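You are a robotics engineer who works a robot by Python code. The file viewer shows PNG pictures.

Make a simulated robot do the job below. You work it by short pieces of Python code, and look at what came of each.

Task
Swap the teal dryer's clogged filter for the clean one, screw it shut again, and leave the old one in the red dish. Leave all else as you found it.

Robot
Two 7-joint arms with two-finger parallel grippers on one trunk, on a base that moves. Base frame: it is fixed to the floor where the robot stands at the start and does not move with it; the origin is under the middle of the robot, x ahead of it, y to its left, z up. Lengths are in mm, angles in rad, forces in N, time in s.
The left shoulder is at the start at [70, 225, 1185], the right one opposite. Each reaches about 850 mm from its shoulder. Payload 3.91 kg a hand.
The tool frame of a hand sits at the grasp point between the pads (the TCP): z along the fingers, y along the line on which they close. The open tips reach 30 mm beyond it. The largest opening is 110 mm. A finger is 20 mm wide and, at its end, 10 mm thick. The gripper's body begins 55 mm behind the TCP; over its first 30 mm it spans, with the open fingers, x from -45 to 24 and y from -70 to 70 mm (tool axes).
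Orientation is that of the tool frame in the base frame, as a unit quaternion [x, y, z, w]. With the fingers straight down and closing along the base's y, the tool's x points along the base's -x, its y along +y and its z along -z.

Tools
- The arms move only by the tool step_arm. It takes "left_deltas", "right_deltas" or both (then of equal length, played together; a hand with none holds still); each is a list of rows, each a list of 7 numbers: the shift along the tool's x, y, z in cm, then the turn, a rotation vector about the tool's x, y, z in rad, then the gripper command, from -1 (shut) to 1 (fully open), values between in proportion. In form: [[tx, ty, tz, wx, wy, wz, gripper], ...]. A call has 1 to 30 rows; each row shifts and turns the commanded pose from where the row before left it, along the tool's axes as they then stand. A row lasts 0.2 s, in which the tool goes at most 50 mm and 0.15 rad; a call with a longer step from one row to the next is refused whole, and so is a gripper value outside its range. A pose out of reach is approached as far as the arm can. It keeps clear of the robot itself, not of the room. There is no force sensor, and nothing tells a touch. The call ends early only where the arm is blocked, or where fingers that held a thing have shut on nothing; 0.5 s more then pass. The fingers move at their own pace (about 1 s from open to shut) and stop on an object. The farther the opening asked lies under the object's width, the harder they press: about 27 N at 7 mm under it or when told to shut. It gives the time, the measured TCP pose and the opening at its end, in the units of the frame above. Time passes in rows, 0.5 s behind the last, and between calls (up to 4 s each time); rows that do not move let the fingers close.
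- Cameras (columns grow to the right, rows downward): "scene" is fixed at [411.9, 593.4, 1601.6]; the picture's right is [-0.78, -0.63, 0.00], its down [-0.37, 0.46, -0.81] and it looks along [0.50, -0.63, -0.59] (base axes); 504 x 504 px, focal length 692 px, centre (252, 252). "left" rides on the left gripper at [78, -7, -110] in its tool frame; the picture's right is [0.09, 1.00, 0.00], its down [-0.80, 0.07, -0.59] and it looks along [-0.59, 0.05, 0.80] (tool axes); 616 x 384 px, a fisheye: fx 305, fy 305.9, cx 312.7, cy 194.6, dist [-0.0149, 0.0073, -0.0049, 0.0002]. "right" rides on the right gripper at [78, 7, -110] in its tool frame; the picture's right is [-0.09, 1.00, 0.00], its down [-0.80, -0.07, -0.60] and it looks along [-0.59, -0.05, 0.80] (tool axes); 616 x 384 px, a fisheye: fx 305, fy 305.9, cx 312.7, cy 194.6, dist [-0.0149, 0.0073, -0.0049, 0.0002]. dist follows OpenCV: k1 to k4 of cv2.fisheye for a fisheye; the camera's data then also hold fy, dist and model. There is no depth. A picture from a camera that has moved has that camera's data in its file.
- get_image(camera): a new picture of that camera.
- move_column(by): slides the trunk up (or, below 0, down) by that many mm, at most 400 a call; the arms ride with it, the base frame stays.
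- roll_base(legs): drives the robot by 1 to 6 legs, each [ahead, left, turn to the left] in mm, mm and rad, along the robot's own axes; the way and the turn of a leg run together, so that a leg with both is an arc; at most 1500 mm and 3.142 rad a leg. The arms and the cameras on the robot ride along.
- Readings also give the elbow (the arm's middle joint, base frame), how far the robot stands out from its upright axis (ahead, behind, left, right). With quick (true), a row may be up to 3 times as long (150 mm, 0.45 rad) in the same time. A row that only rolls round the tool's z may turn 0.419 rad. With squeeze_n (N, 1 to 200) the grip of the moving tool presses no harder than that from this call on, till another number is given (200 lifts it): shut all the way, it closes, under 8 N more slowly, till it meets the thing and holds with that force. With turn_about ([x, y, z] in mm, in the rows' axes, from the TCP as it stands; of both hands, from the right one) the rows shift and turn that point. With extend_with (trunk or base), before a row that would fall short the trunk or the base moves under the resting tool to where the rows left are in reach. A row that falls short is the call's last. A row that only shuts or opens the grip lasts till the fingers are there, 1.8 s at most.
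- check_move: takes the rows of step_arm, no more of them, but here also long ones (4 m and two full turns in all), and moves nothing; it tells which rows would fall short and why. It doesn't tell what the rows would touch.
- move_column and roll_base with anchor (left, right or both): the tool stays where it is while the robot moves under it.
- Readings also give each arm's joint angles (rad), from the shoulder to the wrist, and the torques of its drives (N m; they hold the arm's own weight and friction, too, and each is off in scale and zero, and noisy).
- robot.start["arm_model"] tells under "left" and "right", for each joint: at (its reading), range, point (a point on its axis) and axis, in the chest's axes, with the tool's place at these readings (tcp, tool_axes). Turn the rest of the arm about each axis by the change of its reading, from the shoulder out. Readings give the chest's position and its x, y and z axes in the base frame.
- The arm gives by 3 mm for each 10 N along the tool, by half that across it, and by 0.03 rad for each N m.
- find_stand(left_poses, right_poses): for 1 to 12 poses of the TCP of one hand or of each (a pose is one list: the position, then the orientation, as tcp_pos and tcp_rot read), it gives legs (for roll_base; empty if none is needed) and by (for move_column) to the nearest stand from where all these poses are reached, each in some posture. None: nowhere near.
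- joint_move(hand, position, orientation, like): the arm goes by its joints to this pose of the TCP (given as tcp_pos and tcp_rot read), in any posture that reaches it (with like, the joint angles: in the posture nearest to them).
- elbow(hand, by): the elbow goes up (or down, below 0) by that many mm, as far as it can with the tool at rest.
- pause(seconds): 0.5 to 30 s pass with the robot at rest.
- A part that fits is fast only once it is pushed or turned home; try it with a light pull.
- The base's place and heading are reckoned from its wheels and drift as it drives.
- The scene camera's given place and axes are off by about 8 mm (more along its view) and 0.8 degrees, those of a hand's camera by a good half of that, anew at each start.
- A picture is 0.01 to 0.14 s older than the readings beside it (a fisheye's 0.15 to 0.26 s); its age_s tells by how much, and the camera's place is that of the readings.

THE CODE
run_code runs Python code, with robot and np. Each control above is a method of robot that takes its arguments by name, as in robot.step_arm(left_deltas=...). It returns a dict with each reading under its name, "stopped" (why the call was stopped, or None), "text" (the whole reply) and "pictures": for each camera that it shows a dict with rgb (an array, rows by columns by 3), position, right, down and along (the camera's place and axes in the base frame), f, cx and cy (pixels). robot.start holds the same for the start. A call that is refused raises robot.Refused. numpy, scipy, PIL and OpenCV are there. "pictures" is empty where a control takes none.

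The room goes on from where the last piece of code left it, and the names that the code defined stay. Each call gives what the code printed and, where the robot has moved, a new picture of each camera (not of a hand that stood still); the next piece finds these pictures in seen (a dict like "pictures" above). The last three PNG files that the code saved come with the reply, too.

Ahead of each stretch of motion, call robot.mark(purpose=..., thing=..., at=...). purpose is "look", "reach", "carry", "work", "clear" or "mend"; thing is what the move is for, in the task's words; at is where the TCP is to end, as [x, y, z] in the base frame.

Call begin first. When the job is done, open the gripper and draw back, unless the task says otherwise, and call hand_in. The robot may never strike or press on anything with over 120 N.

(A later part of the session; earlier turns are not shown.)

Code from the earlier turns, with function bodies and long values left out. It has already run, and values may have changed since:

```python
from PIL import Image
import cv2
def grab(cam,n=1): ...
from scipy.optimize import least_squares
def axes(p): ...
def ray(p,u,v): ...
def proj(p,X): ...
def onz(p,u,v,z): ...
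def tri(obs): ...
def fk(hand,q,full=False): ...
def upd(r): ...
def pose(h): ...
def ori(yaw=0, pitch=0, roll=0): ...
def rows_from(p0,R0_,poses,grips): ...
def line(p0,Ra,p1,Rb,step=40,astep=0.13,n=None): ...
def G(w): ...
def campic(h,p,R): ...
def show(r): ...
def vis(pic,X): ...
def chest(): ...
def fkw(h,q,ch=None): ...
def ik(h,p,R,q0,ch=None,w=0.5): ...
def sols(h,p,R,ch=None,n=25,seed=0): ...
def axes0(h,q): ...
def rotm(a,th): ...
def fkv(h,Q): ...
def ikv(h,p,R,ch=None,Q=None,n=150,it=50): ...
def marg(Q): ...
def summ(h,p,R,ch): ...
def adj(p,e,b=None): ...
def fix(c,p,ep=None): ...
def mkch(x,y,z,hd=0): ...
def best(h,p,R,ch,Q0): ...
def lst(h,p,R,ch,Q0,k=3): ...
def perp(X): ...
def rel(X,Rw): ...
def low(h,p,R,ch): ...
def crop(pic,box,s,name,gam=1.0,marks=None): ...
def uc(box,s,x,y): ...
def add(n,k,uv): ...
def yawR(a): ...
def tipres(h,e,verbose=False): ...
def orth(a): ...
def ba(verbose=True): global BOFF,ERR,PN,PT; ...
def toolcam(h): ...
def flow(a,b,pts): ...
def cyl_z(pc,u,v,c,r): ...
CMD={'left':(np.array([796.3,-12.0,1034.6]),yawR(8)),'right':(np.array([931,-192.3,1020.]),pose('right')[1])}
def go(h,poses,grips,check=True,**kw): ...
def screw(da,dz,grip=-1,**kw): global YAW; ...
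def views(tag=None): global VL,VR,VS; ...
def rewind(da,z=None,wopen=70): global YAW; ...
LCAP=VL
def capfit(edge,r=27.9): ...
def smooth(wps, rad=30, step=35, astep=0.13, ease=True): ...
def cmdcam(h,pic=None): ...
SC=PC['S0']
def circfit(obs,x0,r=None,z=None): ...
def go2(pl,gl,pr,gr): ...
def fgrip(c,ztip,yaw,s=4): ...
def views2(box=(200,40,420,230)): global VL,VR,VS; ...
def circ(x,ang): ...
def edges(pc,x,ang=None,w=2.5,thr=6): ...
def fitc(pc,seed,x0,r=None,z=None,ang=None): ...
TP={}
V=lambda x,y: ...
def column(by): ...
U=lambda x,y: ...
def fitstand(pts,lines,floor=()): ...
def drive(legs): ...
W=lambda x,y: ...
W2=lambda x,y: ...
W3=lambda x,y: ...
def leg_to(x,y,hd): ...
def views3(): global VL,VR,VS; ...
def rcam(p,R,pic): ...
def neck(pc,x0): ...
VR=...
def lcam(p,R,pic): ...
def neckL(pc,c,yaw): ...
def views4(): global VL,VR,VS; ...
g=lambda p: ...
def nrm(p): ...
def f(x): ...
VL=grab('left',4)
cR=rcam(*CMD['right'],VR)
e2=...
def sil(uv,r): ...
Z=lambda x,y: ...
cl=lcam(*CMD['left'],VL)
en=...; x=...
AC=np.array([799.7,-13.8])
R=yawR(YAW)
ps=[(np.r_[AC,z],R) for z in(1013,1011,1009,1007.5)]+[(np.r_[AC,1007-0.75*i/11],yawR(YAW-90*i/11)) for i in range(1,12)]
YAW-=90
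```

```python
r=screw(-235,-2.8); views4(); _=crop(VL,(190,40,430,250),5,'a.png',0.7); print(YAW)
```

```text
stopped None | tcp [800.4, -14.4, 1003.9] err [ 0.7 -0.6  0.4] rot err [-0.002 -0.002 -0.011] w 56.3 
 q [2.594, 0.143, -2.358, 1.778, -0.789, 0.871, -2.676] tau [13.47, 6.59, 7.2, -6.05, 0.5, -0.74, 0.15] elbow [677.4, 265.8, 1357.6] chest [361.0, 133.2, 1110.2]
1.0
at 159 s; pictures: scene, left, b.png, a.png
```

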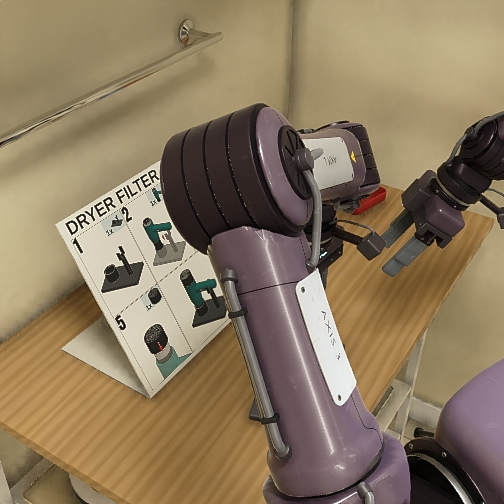

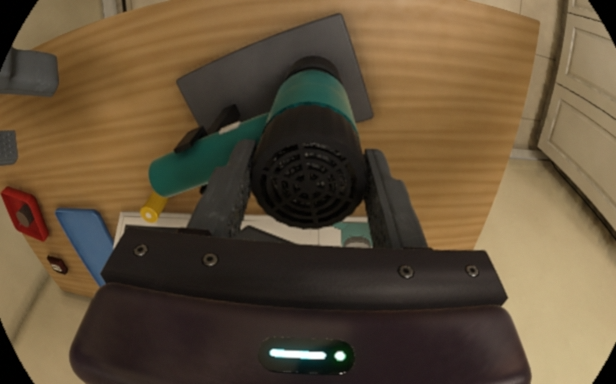

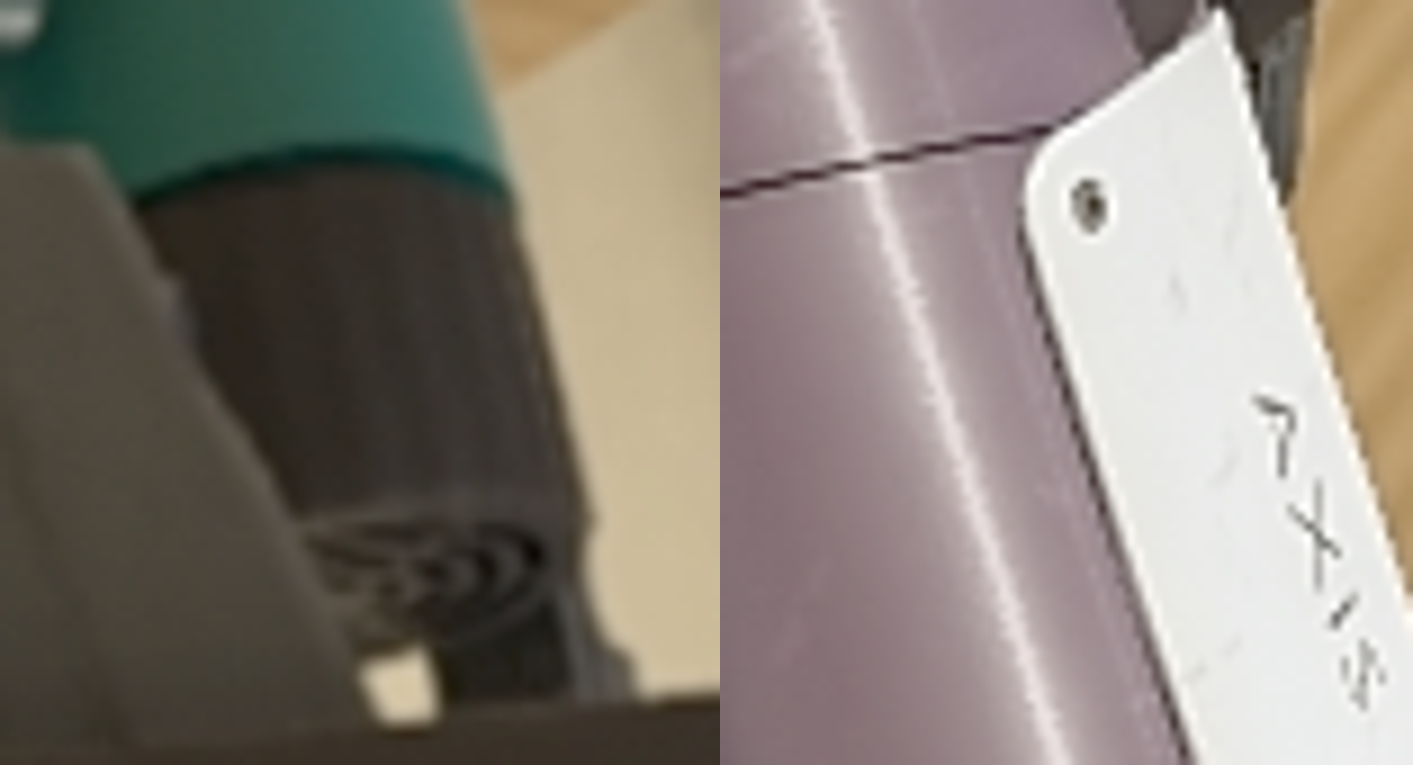

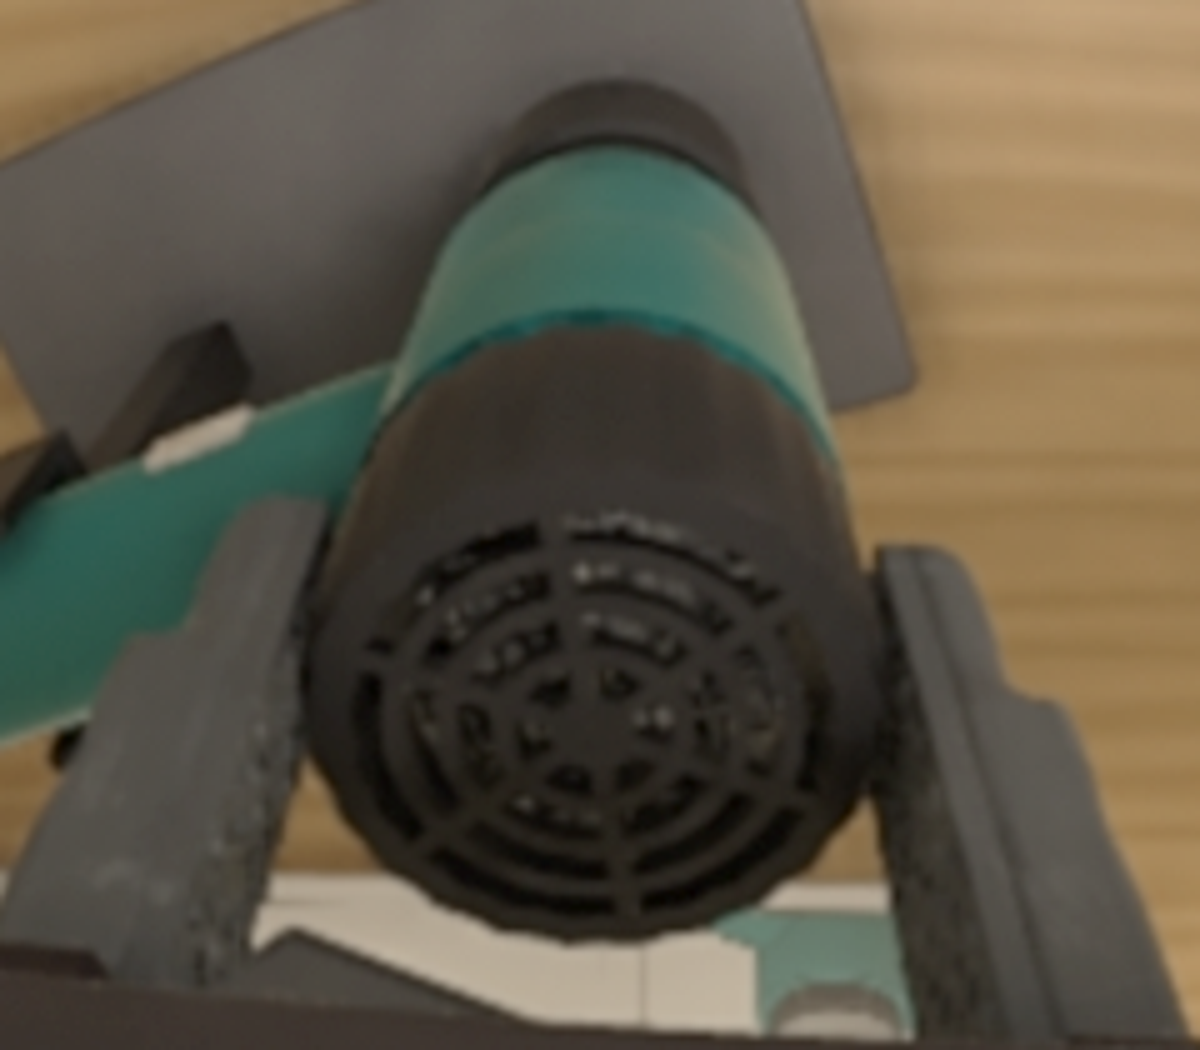

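```python
r=rewind(325)
if r and not r['stopped']:
    p,R=CMD['left']; p=p-[0,0,2.5]
    n=24; ps=[(p,R),(p,R)]+[(p-[0,0,1.8*i/n],yawR(YAW-200*i/n)) for i in range(1,n+1)]
    r=go('left',ps,[G(70)]+[-1]*(n+1)); YAW-=200
    r=screw(-125,-1.0); views4(); _=crop(VL,(190,40,430,250),5,'a.png',0.7); print(YAW)
```

```text
stopped None | tcp [800.7, -13.8, 1004.3] err [1.  0.  0.8] rot err [-0.    -0.    -0.011] w 70.2 
 q [2.334, 0.283, -2.019, 1.7, -1.274, 0.691, 2.773] tau [14.0, 3.84, 9.23, -4.22, 0.14, -0.04, 0.07] elbow [741.7, 280.2, 1304.1] chest [360.0, 133.3, 1109.7]
stopped None | tcp [800.3, -14.1, 999.9] err [ 0.6 -0.3  0.7] rot err [ 0.004 -0.002 -0.009] w 55.5 
 q [2.522, 0.185, -2.276, 1.763, -0.925, 0.822, -0.559] tau [12.27, 4.93, 8.13, -4.62, 0.78, 0.22, 0.08] elbow [698.4, 271.0, 1343.6] chest [360.9, 133.2, 1110.3]
stopped None | tcp [801.0, -14.0, 998.9] err [ 1.3 -0.2  0.7] rot err [-0.     0.002 -0.007] w 55.8 
 q [2.553, 0.164, -2.323, 1.775, -0.845, 0.841, -2.707] tau [13.15, 6.39, 7.2, -4.96, 0.52, -0.56, 0.12] elbow [688.2, 270.1, 1353.1] chest [360.7, 133.1, 1110.6]
1.0
at 173 s; pictures: scene, left, b.png, a.png
```

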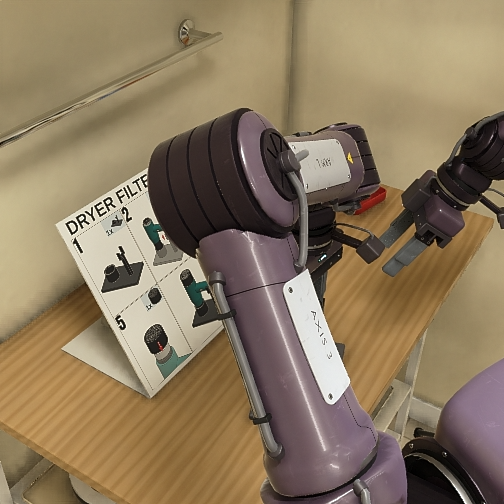

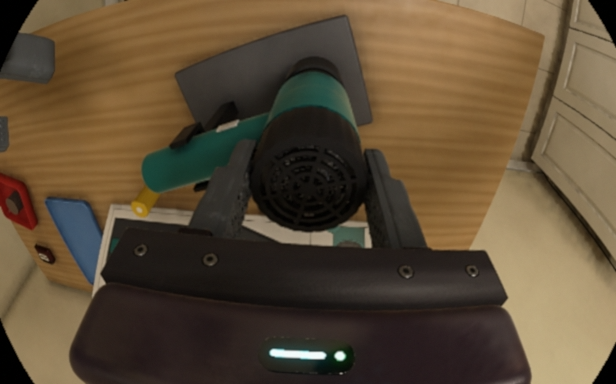

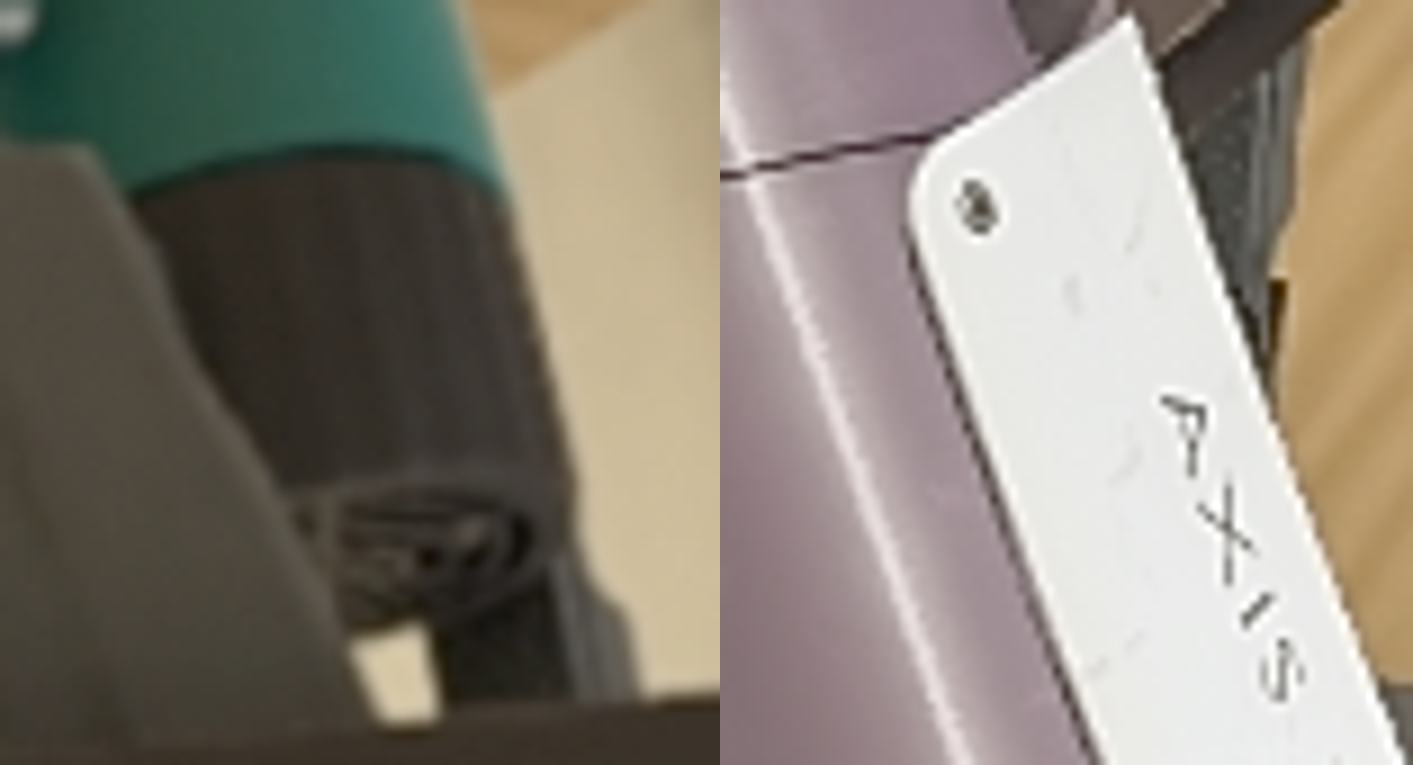

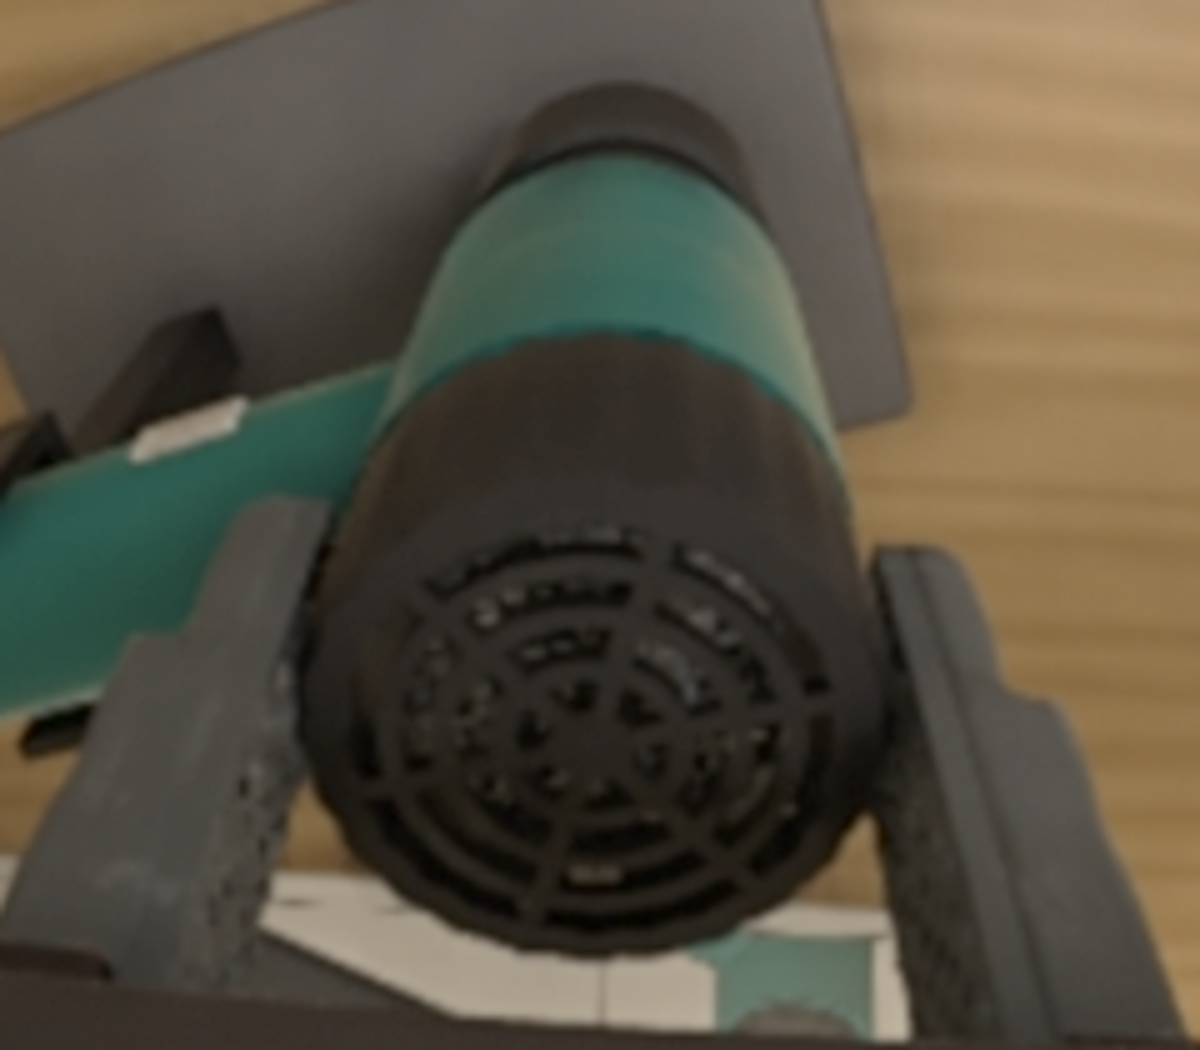

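```python
RB=VR
r=rewind(170)
def chk():
    global VR
    VR=grab('right',2); f=flow(RB,VR,[(293,122),(377,121),(287,6),(451,26)]); print('handle/switch/plate',f.round(1).tolist()); return f
if r and not r['stopped']:
    p,R=CMD['left']; LB=grab('left',3)
    n=8; ps=[(p,R)]+[(p-[0,0,0.5*i/n],yawR(YAW-60*i/n)) for i in range(1,n+1)]
    r=go('left',ps,-1); YAW-=60; f=chk()
    for k in range(4):
        if abs(r['left_joint torques'][6]-0.1)>0.3 or np.abs(f[2:]).max()>1: break
        r=screw(-16,-0.1); f=chk()
    views4(); print(YAW)
    Image.fromarray(np.hstack([crop(LB,(240,50,380,240),5,None,0.7),crop(VL,(240,50,380,240),5,None,0.7)])).save('a.png')
```

```text
stopped None | tcp [800.2, -13.9, 998.0] err [ 0.5 -0.1 -0.2] rot err [-0.004  0.    -0.011] w 69.6 
 q [2.337, 0.283, -2.046, 1.717, -1.23, 0.684, 0.091] tau [14.27, 4.49, 9.23, -4.44, -0.02, -0.16, 0.08] elbow [738.4, 279.1, 1306.7] chest [361.0, 132.9, 1110.5]
stopped None | tcp [800.2, -14.3, 997.5] err [ 0.5 -0.5 -0.2] rot err [-0.001 -0.004 -0.009] w 56.8 
 q [2.459, 0.22, -2.201, 1.745, -1.035, 0.782, -0.874] tau [14.79, 6.6, 9.26, -5.2, 0.55, -0.7, 0.13] elbow [715.3, 274.9, 1331.0] chest [361.6, 134.2, 1108.2]
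handle/switch/plate [[0.1, -0.0], [-0.0, -0.3], [0.5, -0.1], [-0.2, -0.1]]
stopped None | tcp [800.7, -13.4, 996.7] err [ 1.   0.4 -0.9] rot err [-0.003 -0.    -0.012] w 56.8 
 q [2.485, 0.208, -2.236, 1.754, -0.981, 0.799, -1.127] tau [13.7, 4.55, 7.91, -4.9, 0.66, -0.02, -0.06] elbow [711.5, 273.6, 1337.1] chest [361.4, 134.4, 1108.3]
handle/switch/plate [[-0.2, -0.2], [-0.3, -0.3], [0.3, -0.1], [-0.3, -0.1]]
stopped None | tcp [801.7, -14.7, 996.6] err [ 2.  -0.9 -0.9] rot err [-0.004  0.007 -0.026] w 56.6 
 q [2.512, 0.197, -2.271, 1.765, -0.925, 0.812, -1.365] tau [13.28, 4.78, 8.72, -3.53, 0.7, 0.3, -0.41] elbow [703.7, 274.4, 1341.1] chest [361.9, 134.1, 1108.2]
handle/switch/plate [[0.1, 0.1], [0.1, 0.2], [0.5, -0.1], [-0.0, -0.2]]
79.0
at 180 s; pictures: scene, left, b.png, a.png
```

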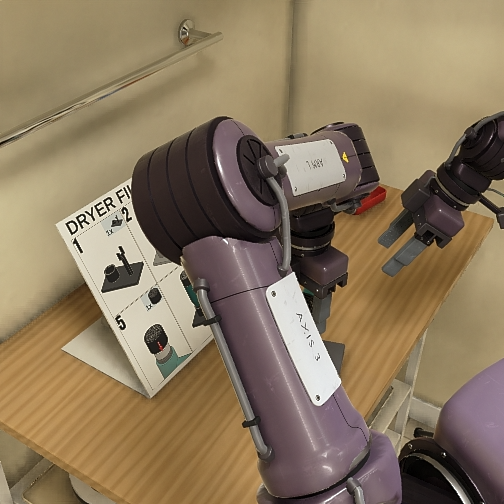

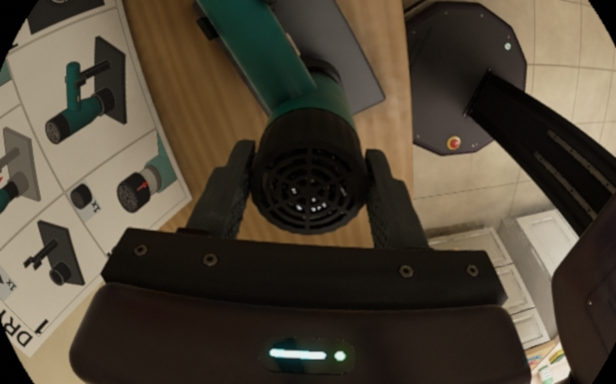

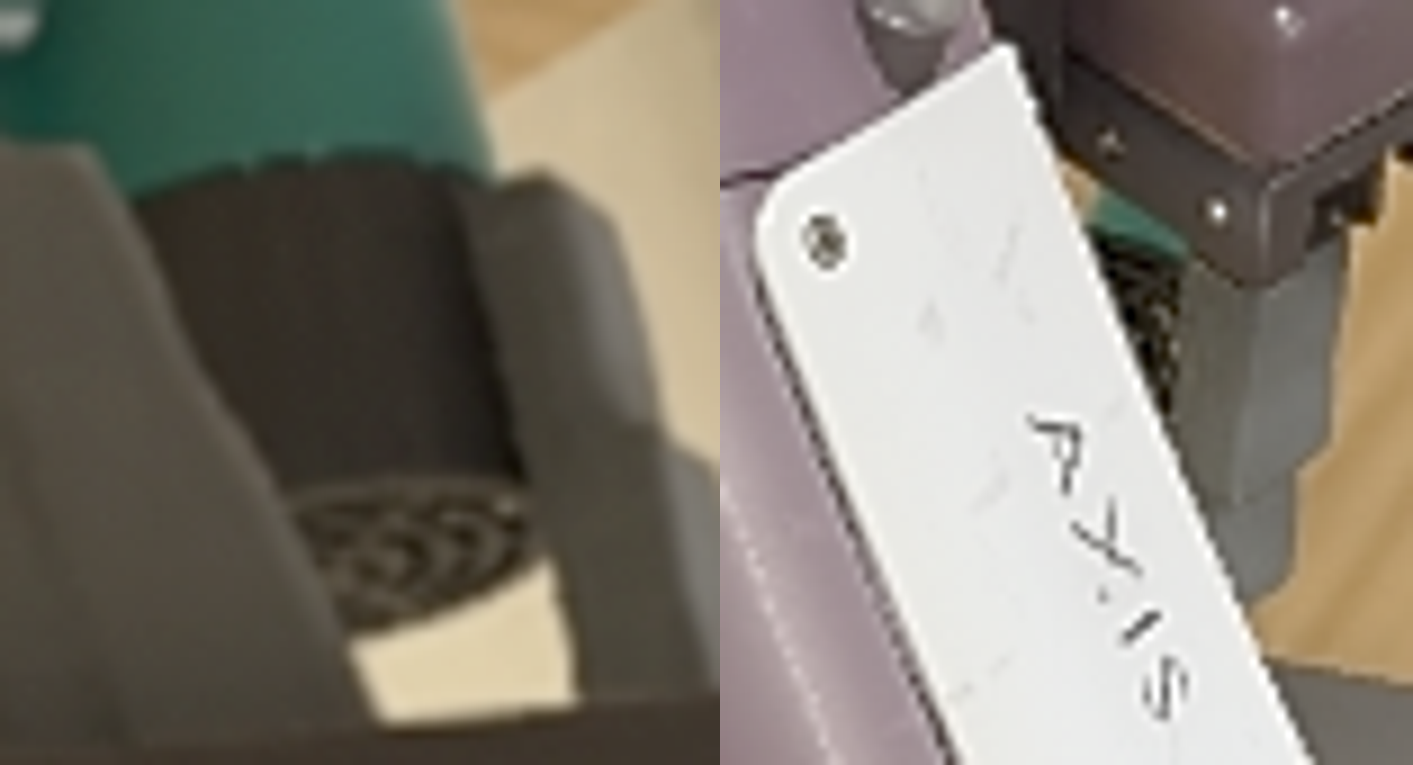

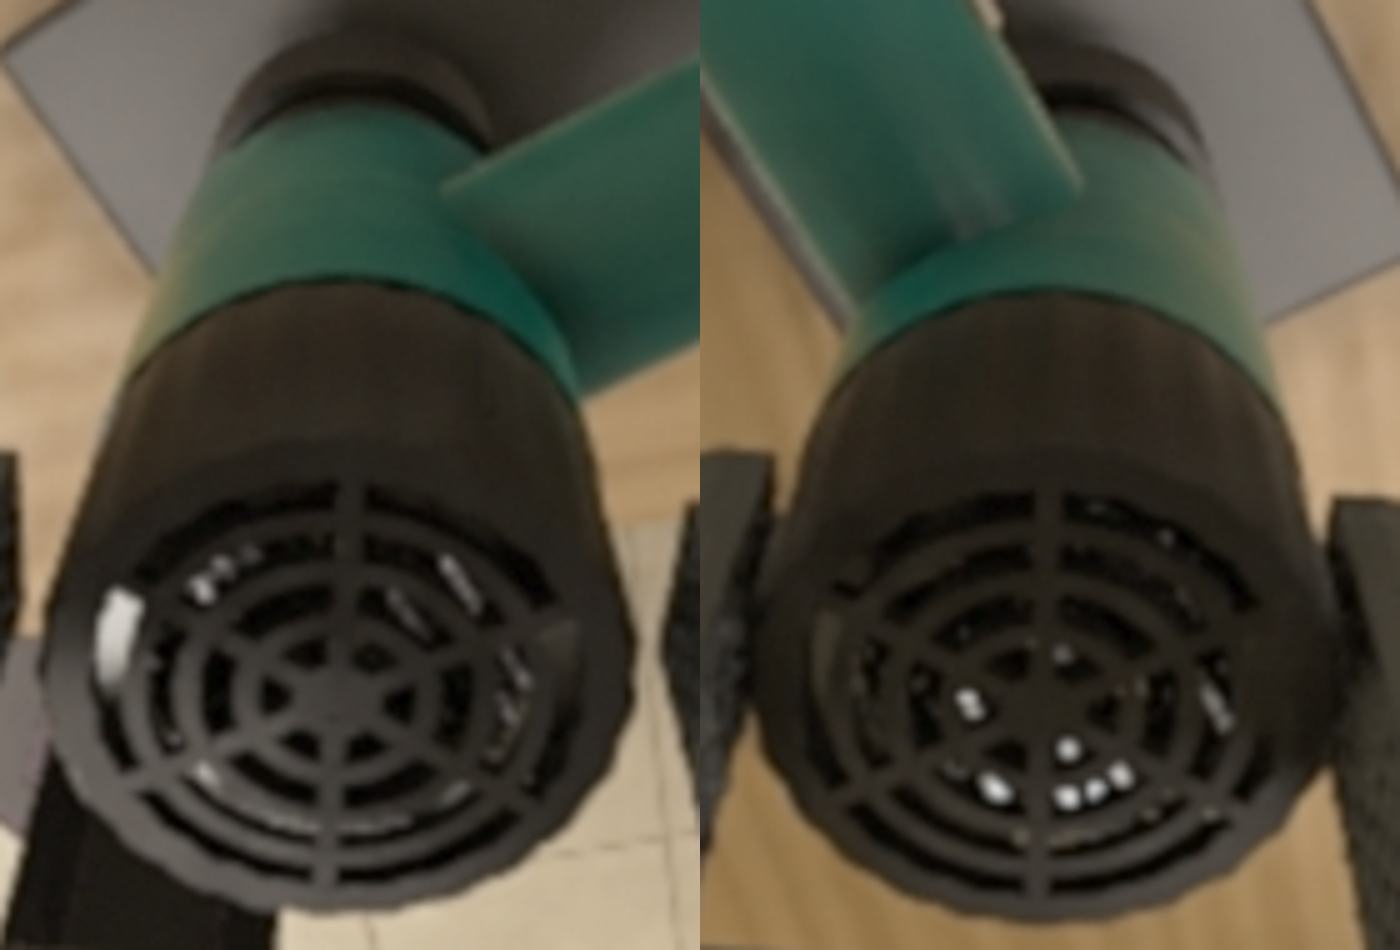

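```python
LT1=VL
r=screw(-13,0); f=chk(); views4(); print(YAW)
Image.fromarray(np.hstack([crop(LT1,(240,50,380,240),5,None,0.7),crop(VL,(240,50,380,240),5,None,0.7)])).save('a.png')
```

```text
stopped None | tcp [804.6, -14.2, 997.0] err [ 4.9 -0.4 -0.5] rot err [-0.001  0.004 -0.036] w 55.7 
 q [2.505, 0.199, -2.262, 1.763, -0.942, 0.806, -1.592] tau [12.84, 2.55, 9.79, -3.43, 1.41, 0.76, -0.76] elbow [706.2, 272.4, 1338.2] chest [361.9, 133.0, 1109.2]
handle/switch/plate [[0.2, 0.1], [0.2, 0.4], [0.7, -0.2], [-0.4, -0.3]]
66.0
at 181 s; pictures: scene, left, b.png, a.png
```

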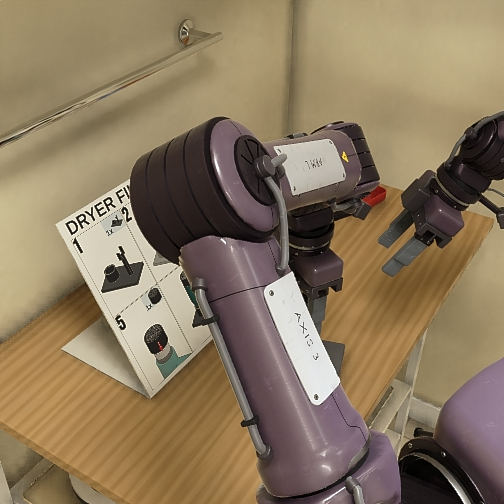

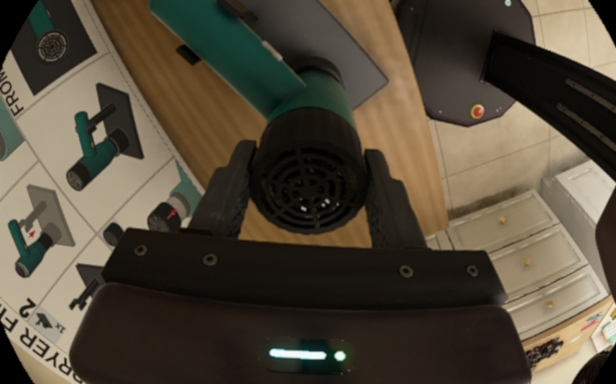

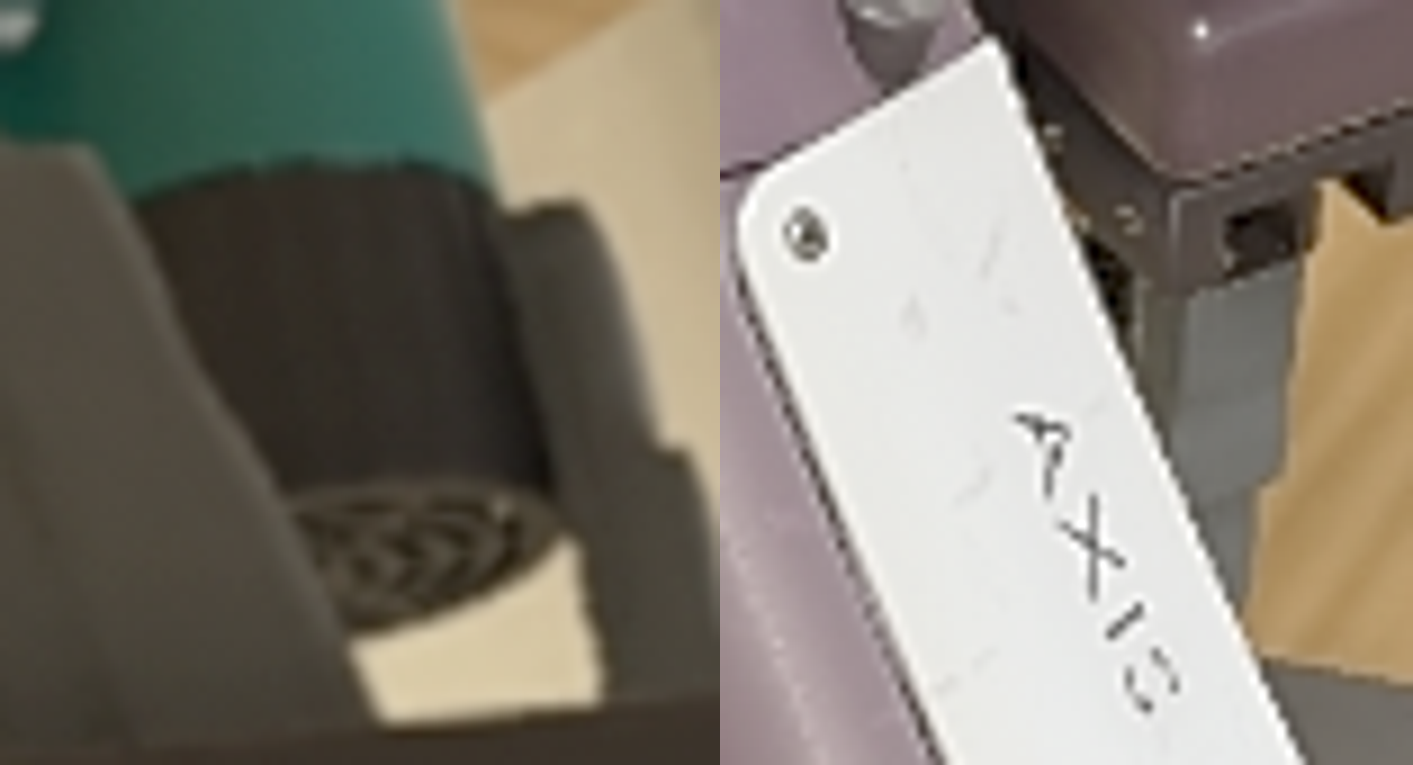

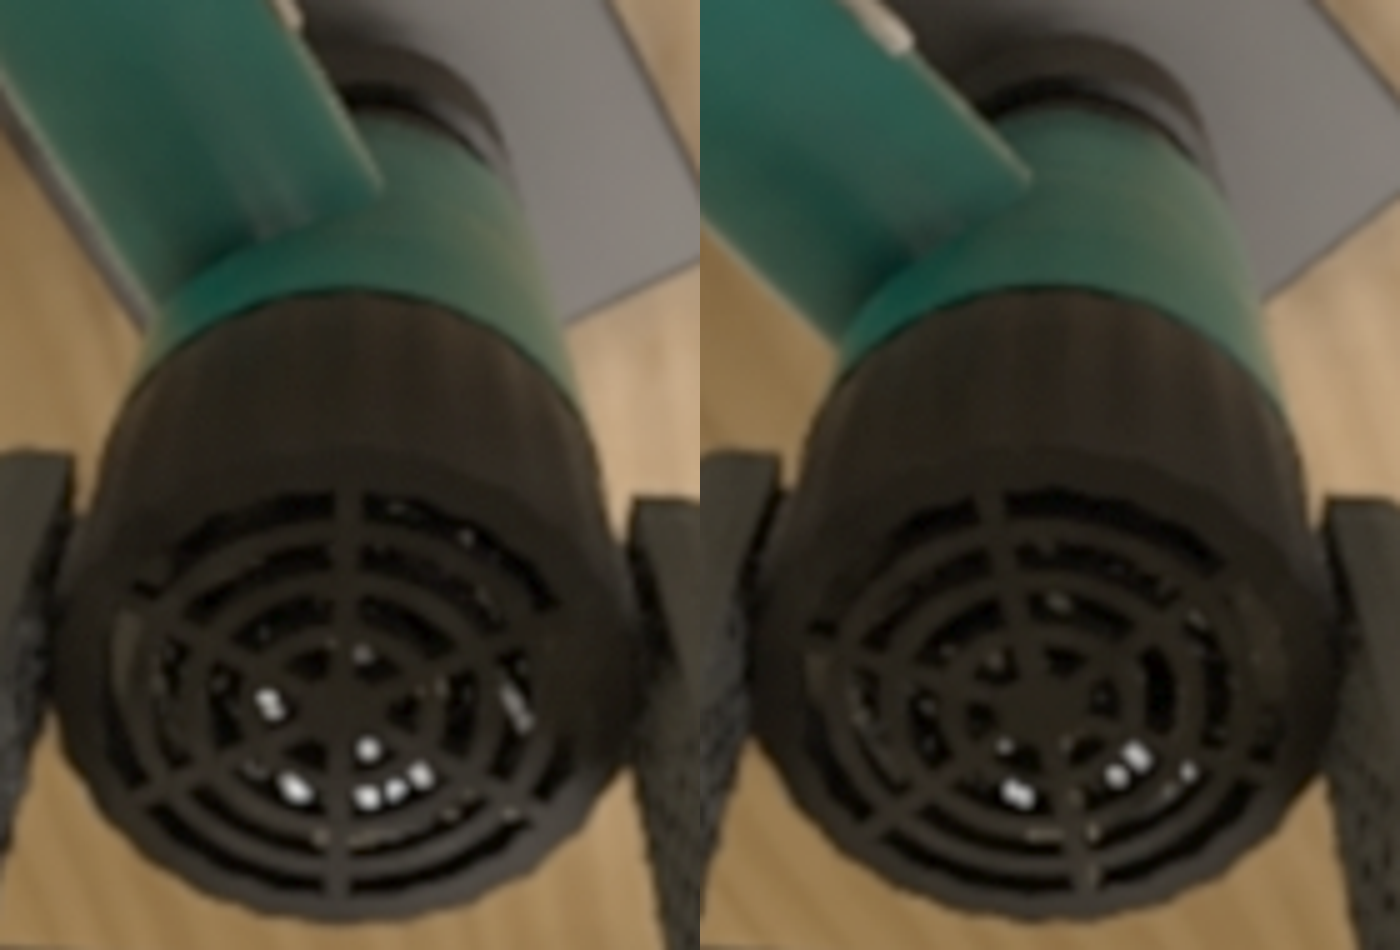

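```python
robot.mark(purpose='clear',thing="teal dryer's cap",at=[860,55,1075])
p,R=CMD['left']
ps=[(p,R)]+smooth([(p,R),(p+[0,0,48],yawR(YAW+5)),([830,20,1065],yawR(160)),([860,55,1075],yawR(250))],rad=[8,10],astep=0.145); print(len(ps))
r=go('left',ps,[G(75)]*4+[1]*(len(ps)-4))
if r and not r['stopped']:
    RF=grab('right',4); _=crop(RF,(270,0,500,220),5,'b.png',0.8)
    robot.mark(purpose='mend',thing='light stand (put it back in its place)',at=[560,-547,950])
    r=drive([leg_to(170,135,-25)])
    L20_=grab('left',4); _=crop(L20_,(0,0,616,384),2,'a.png',0.8)
```

```text
26
stopped None | tcp [862.3, 56.2, 1074.1] err [ 2.3  1.2 -0.9] rot err [ 0.002 -0.003 -0.011] w 109.5 
 q [2.56, 0.354, -2.26, 1.614, -1.307, 0.89, 1.143] tau [14.17, 2.32, 7.88, -4.8, 0.01, -0.19, 0.05] elbow [703.4, 324.0, 1342.0] chest [361.4, 133.0, 1109.3]
left [677.1, 52.5, 1074.5] [ 2.7 -3.6 -0.5] [ 0.002 -0.003 -0.   ] [521.0, 316.2, 1343.9] [13.46, 1.03, 7.66, -5.25, 0.09, -0.06, 0.06] 109.5
right [569.4, -186.0, 1029.8] [ 2.7 -5.2 -0.4] [ 0.003 -0.005  0.004] [203.1, -385.9, 1168.0] [11.79, -1.62, 8.41, -2.53, 0.99, 0.08, 0.13] 60.0
None [176.8, 129.7, 1109.0] [169.4   132.9    -0.429]
at 189 s; pictures: scene, right, left, b.png, a.png
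```

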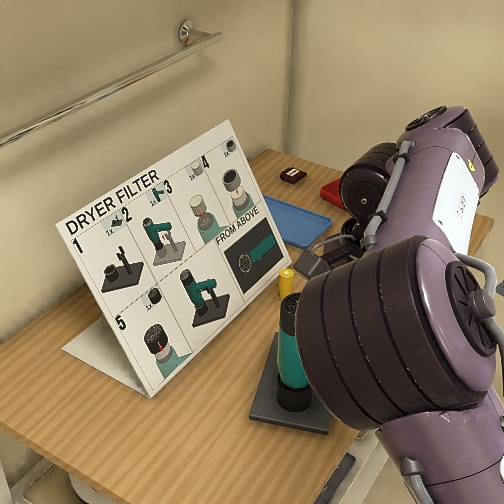

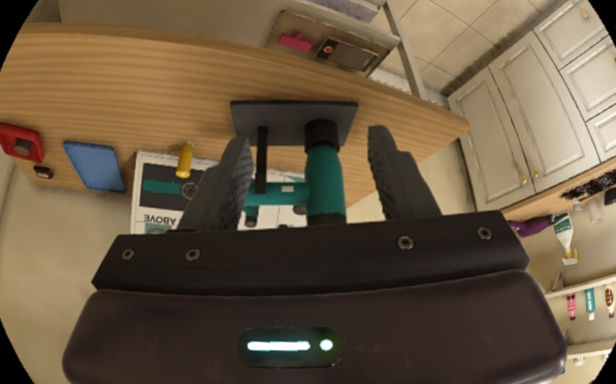

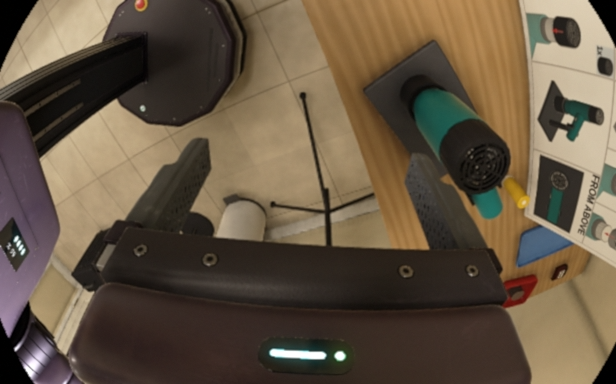

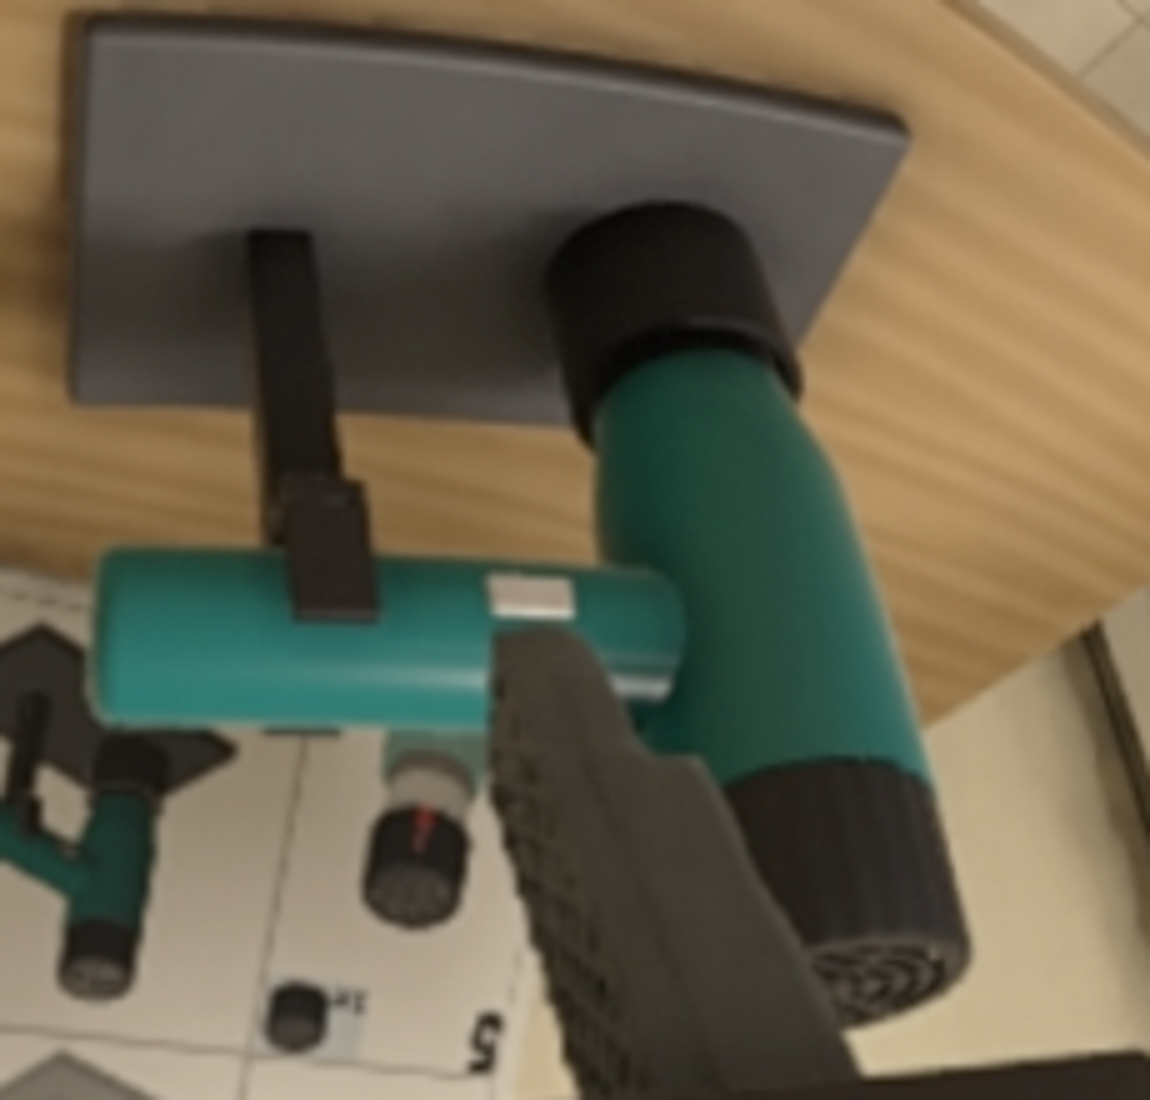

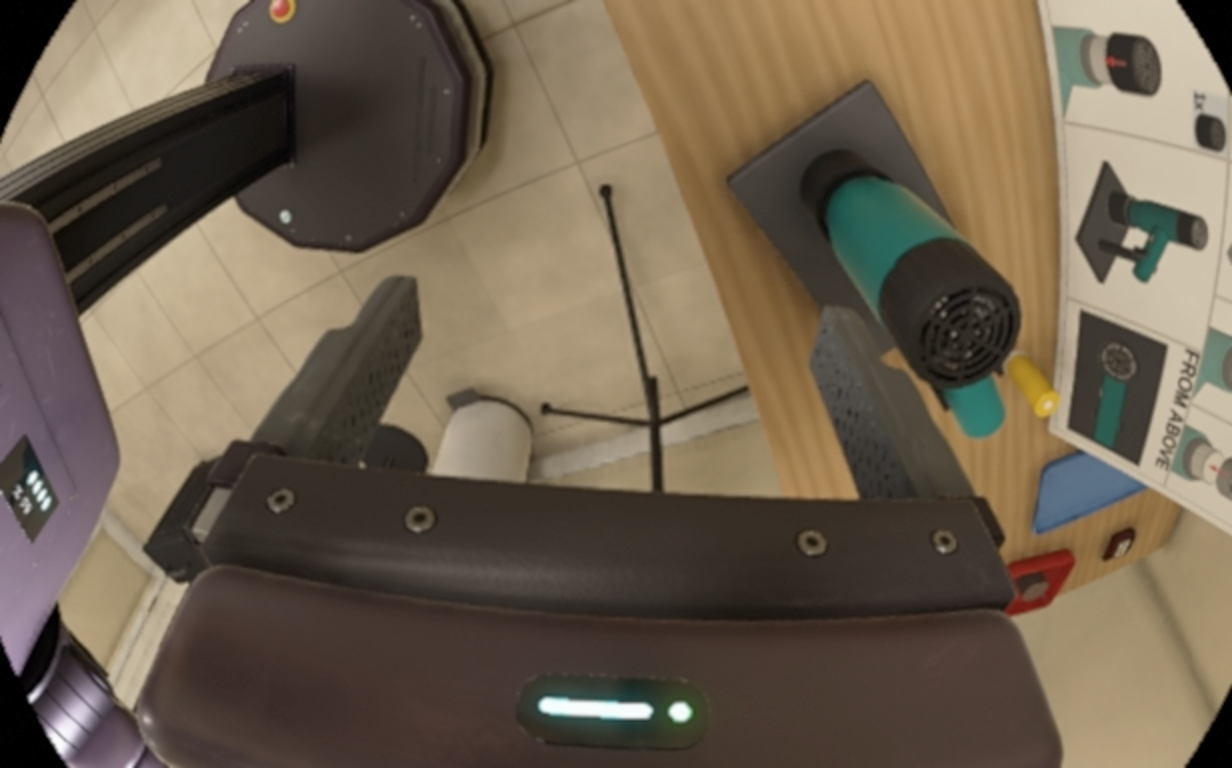

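```python
CMD['left']=(CMD['left'][0]+[2.5,-3.5,0],CMD['left'][1]); CMD['right']=(CMD['right'][0]+[2.5,-4.5,0],CMD['right'][1])
def pnp(pc,obs):
    f=lambda e:np.r_[np.ravel([proj(adj(pc,e),PT[n_])[0]-uv for n_,uv in obs.items()])/0.7,e/[8,8,8,.01,.01,.01]]
    s=least_squares(f,np.zeros(6),x_scale=[1,1,1,.003,.003,.003]); o=adj(pc,s.x); print('pnp',o['position']-pc['position'],axes(pc).T@s.x[3:],s.fun[:-6].round(1)); return o
cl=cmdcam('left',L20_); h2=lambda x,y:(x/2-.5,y/2-.5)
CW=pnp(cl,dict(pB=h2(727,181),pC=h2(870,81),cap=h2(967,331),yel=h2(1046,406),cBR=h2(1048,431),lab=h2(1123,548)))
print('F1',onz(CW,*h2(606,190),10),'F2',onz(CW,*h2(546,409),10),'hub',onz(CW,*h2(655,423),346),'pb',onz(CW,*h2(653,379),214))
def ortho(pc,z=0):
    xs,ys=np.meshgrid(np.arange(150,1000,1.5),np.arange(100,-950,-1.5)); uv=proj(pc,np.c_[xs.ravel(),ys.ravel(),np.full(xs.size,z)]).reshape(*xs.shape,2).astype(np.float32)
    im=cv2.remap(pc['rgb'],uv[...,0],uv[...,1],cv2.INTER_CUBIC)
    for k in('F1','F2','F3'): cv2.circle(im,(int((TP[k][0]-150)/1.5),int((100-TP[k][1])/1.5)),3,(255,0,0),-1)
    return im
Image.fromarray(np.hstack([ortho(PC['L0']),ortho(PC['R0']),ortho(CW)])).save('a.png')
fitstand([(CW,'F1',h2(606,190)),(CW,'F2',h2(546,409)),(CW,'hub',h2(655,423)),(CW,'pb',h2(653,379)),(SC,'F3',(418.5,433.5))],[(CW,'hub','F3',h2(745,389)),(CW,'hub','top',h2(658,490))],('F1','F2','F3'))
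```

```text
pnp [-4.928 -0.712 -0.011] [ 0.002 -0.005 -0.001] [ 0.1  0.6 -0.1 -0.3 -0.4  0.4  1.3 -1.5  0.1 -0.6 -1.1  1.4]
F1 [ 552.198 -212.658   10.   ] F2 [ 256.36  -701.965   10.   ] hub [ 559.748 -544.034  346.   ] pb [ 560.391 -541.52   214.   ]
('F1', 'F2', 'F3') shift [-60.  68.   0.] rot deg [-0.1 -0.1 -9.4] rms 1.14
    {'F1': [558.0, -212.0, 10.0], 'F2': [261.0, -711.0, 10.0], 'F3': [832.0, -738.0, 11.0], 'hub': [560.0, -549.0, 346.0], 'top': [565.0, -555.0, 1335.0]} softbox [[645.0, -327.0, 1335.0], [323.0, -577.0, 1335.0]]
at 189 s; pictures: a.png
```

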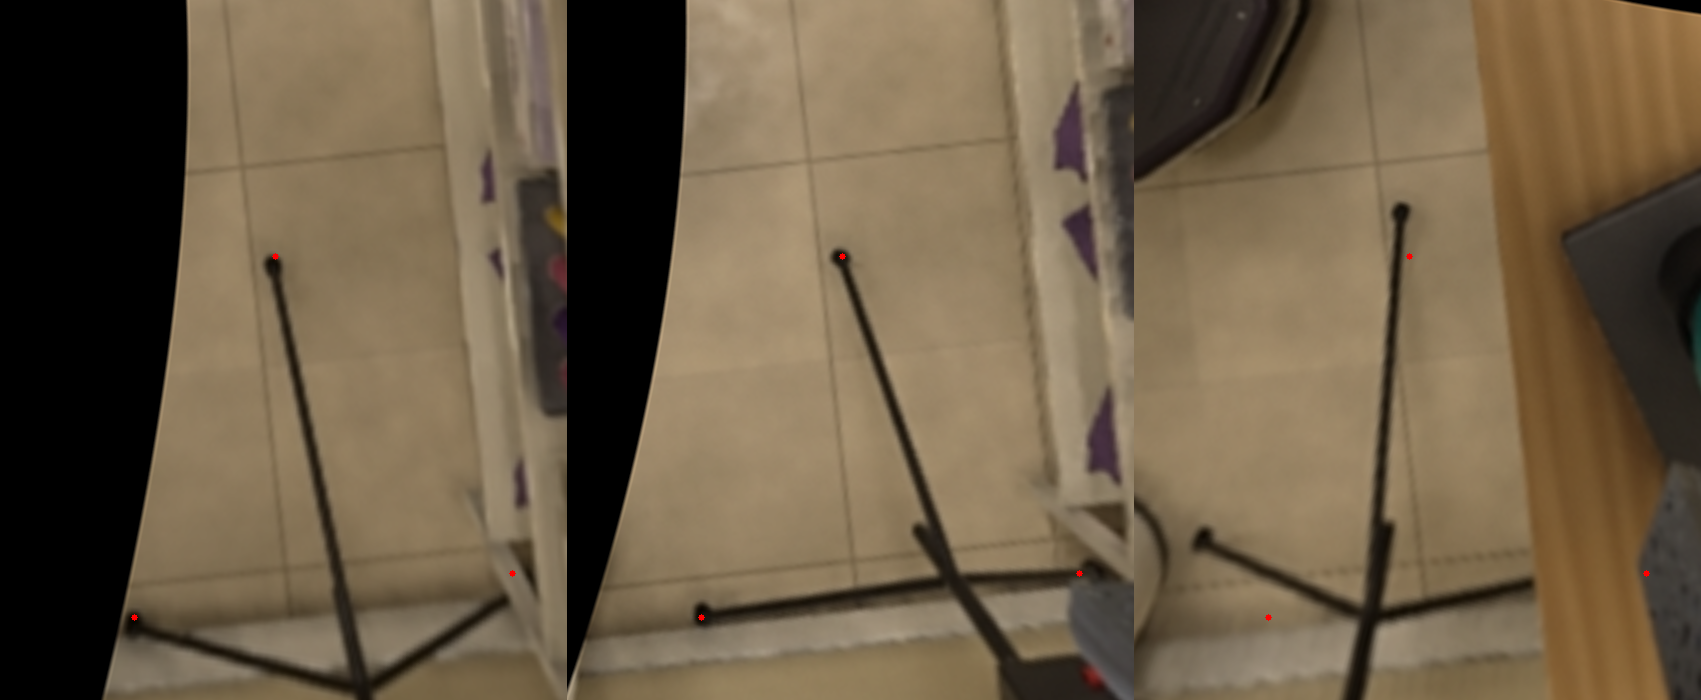

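```python
ps=grab('scene',3); pl=grab('left',3); pr=grab('right',3)
crop(ps,(0,0,504,504),2,'s.png',0.8); crop(pl,(0,0,616,384),2,'l.png',0.8); crop(pr,(0,0,616,384),2,'r.png',0.8)
print(TP)
```

```text
{'btn': array([ 626.346, -546.142,  662.647]), 'b1': array([ 570.749, -562.707,  623.001]), 'b2': array([ 663.876, -556.451,  620.273]), 't1': array([ 569.796, -561.202,  766.065]), 't2': array([ 577.153, -612.496,  764.855]), 't3': array([ 669.062, -596.05 ,  770.768]), 'F2': array([ 351.536, -826.148,   10.   ]), 'F3': array([ 919., -760.,   10.]), 'hub': array([ 620.   , -618.   ,  345.881]), 'pb': array([ 620.046, -611.971,  213.881]), 'F1': array([ 563., -285.,   10.]), 'top': array([ 628., -624., 1335.])}
at 189 s; pictures: s.png, l.png, r.png
```

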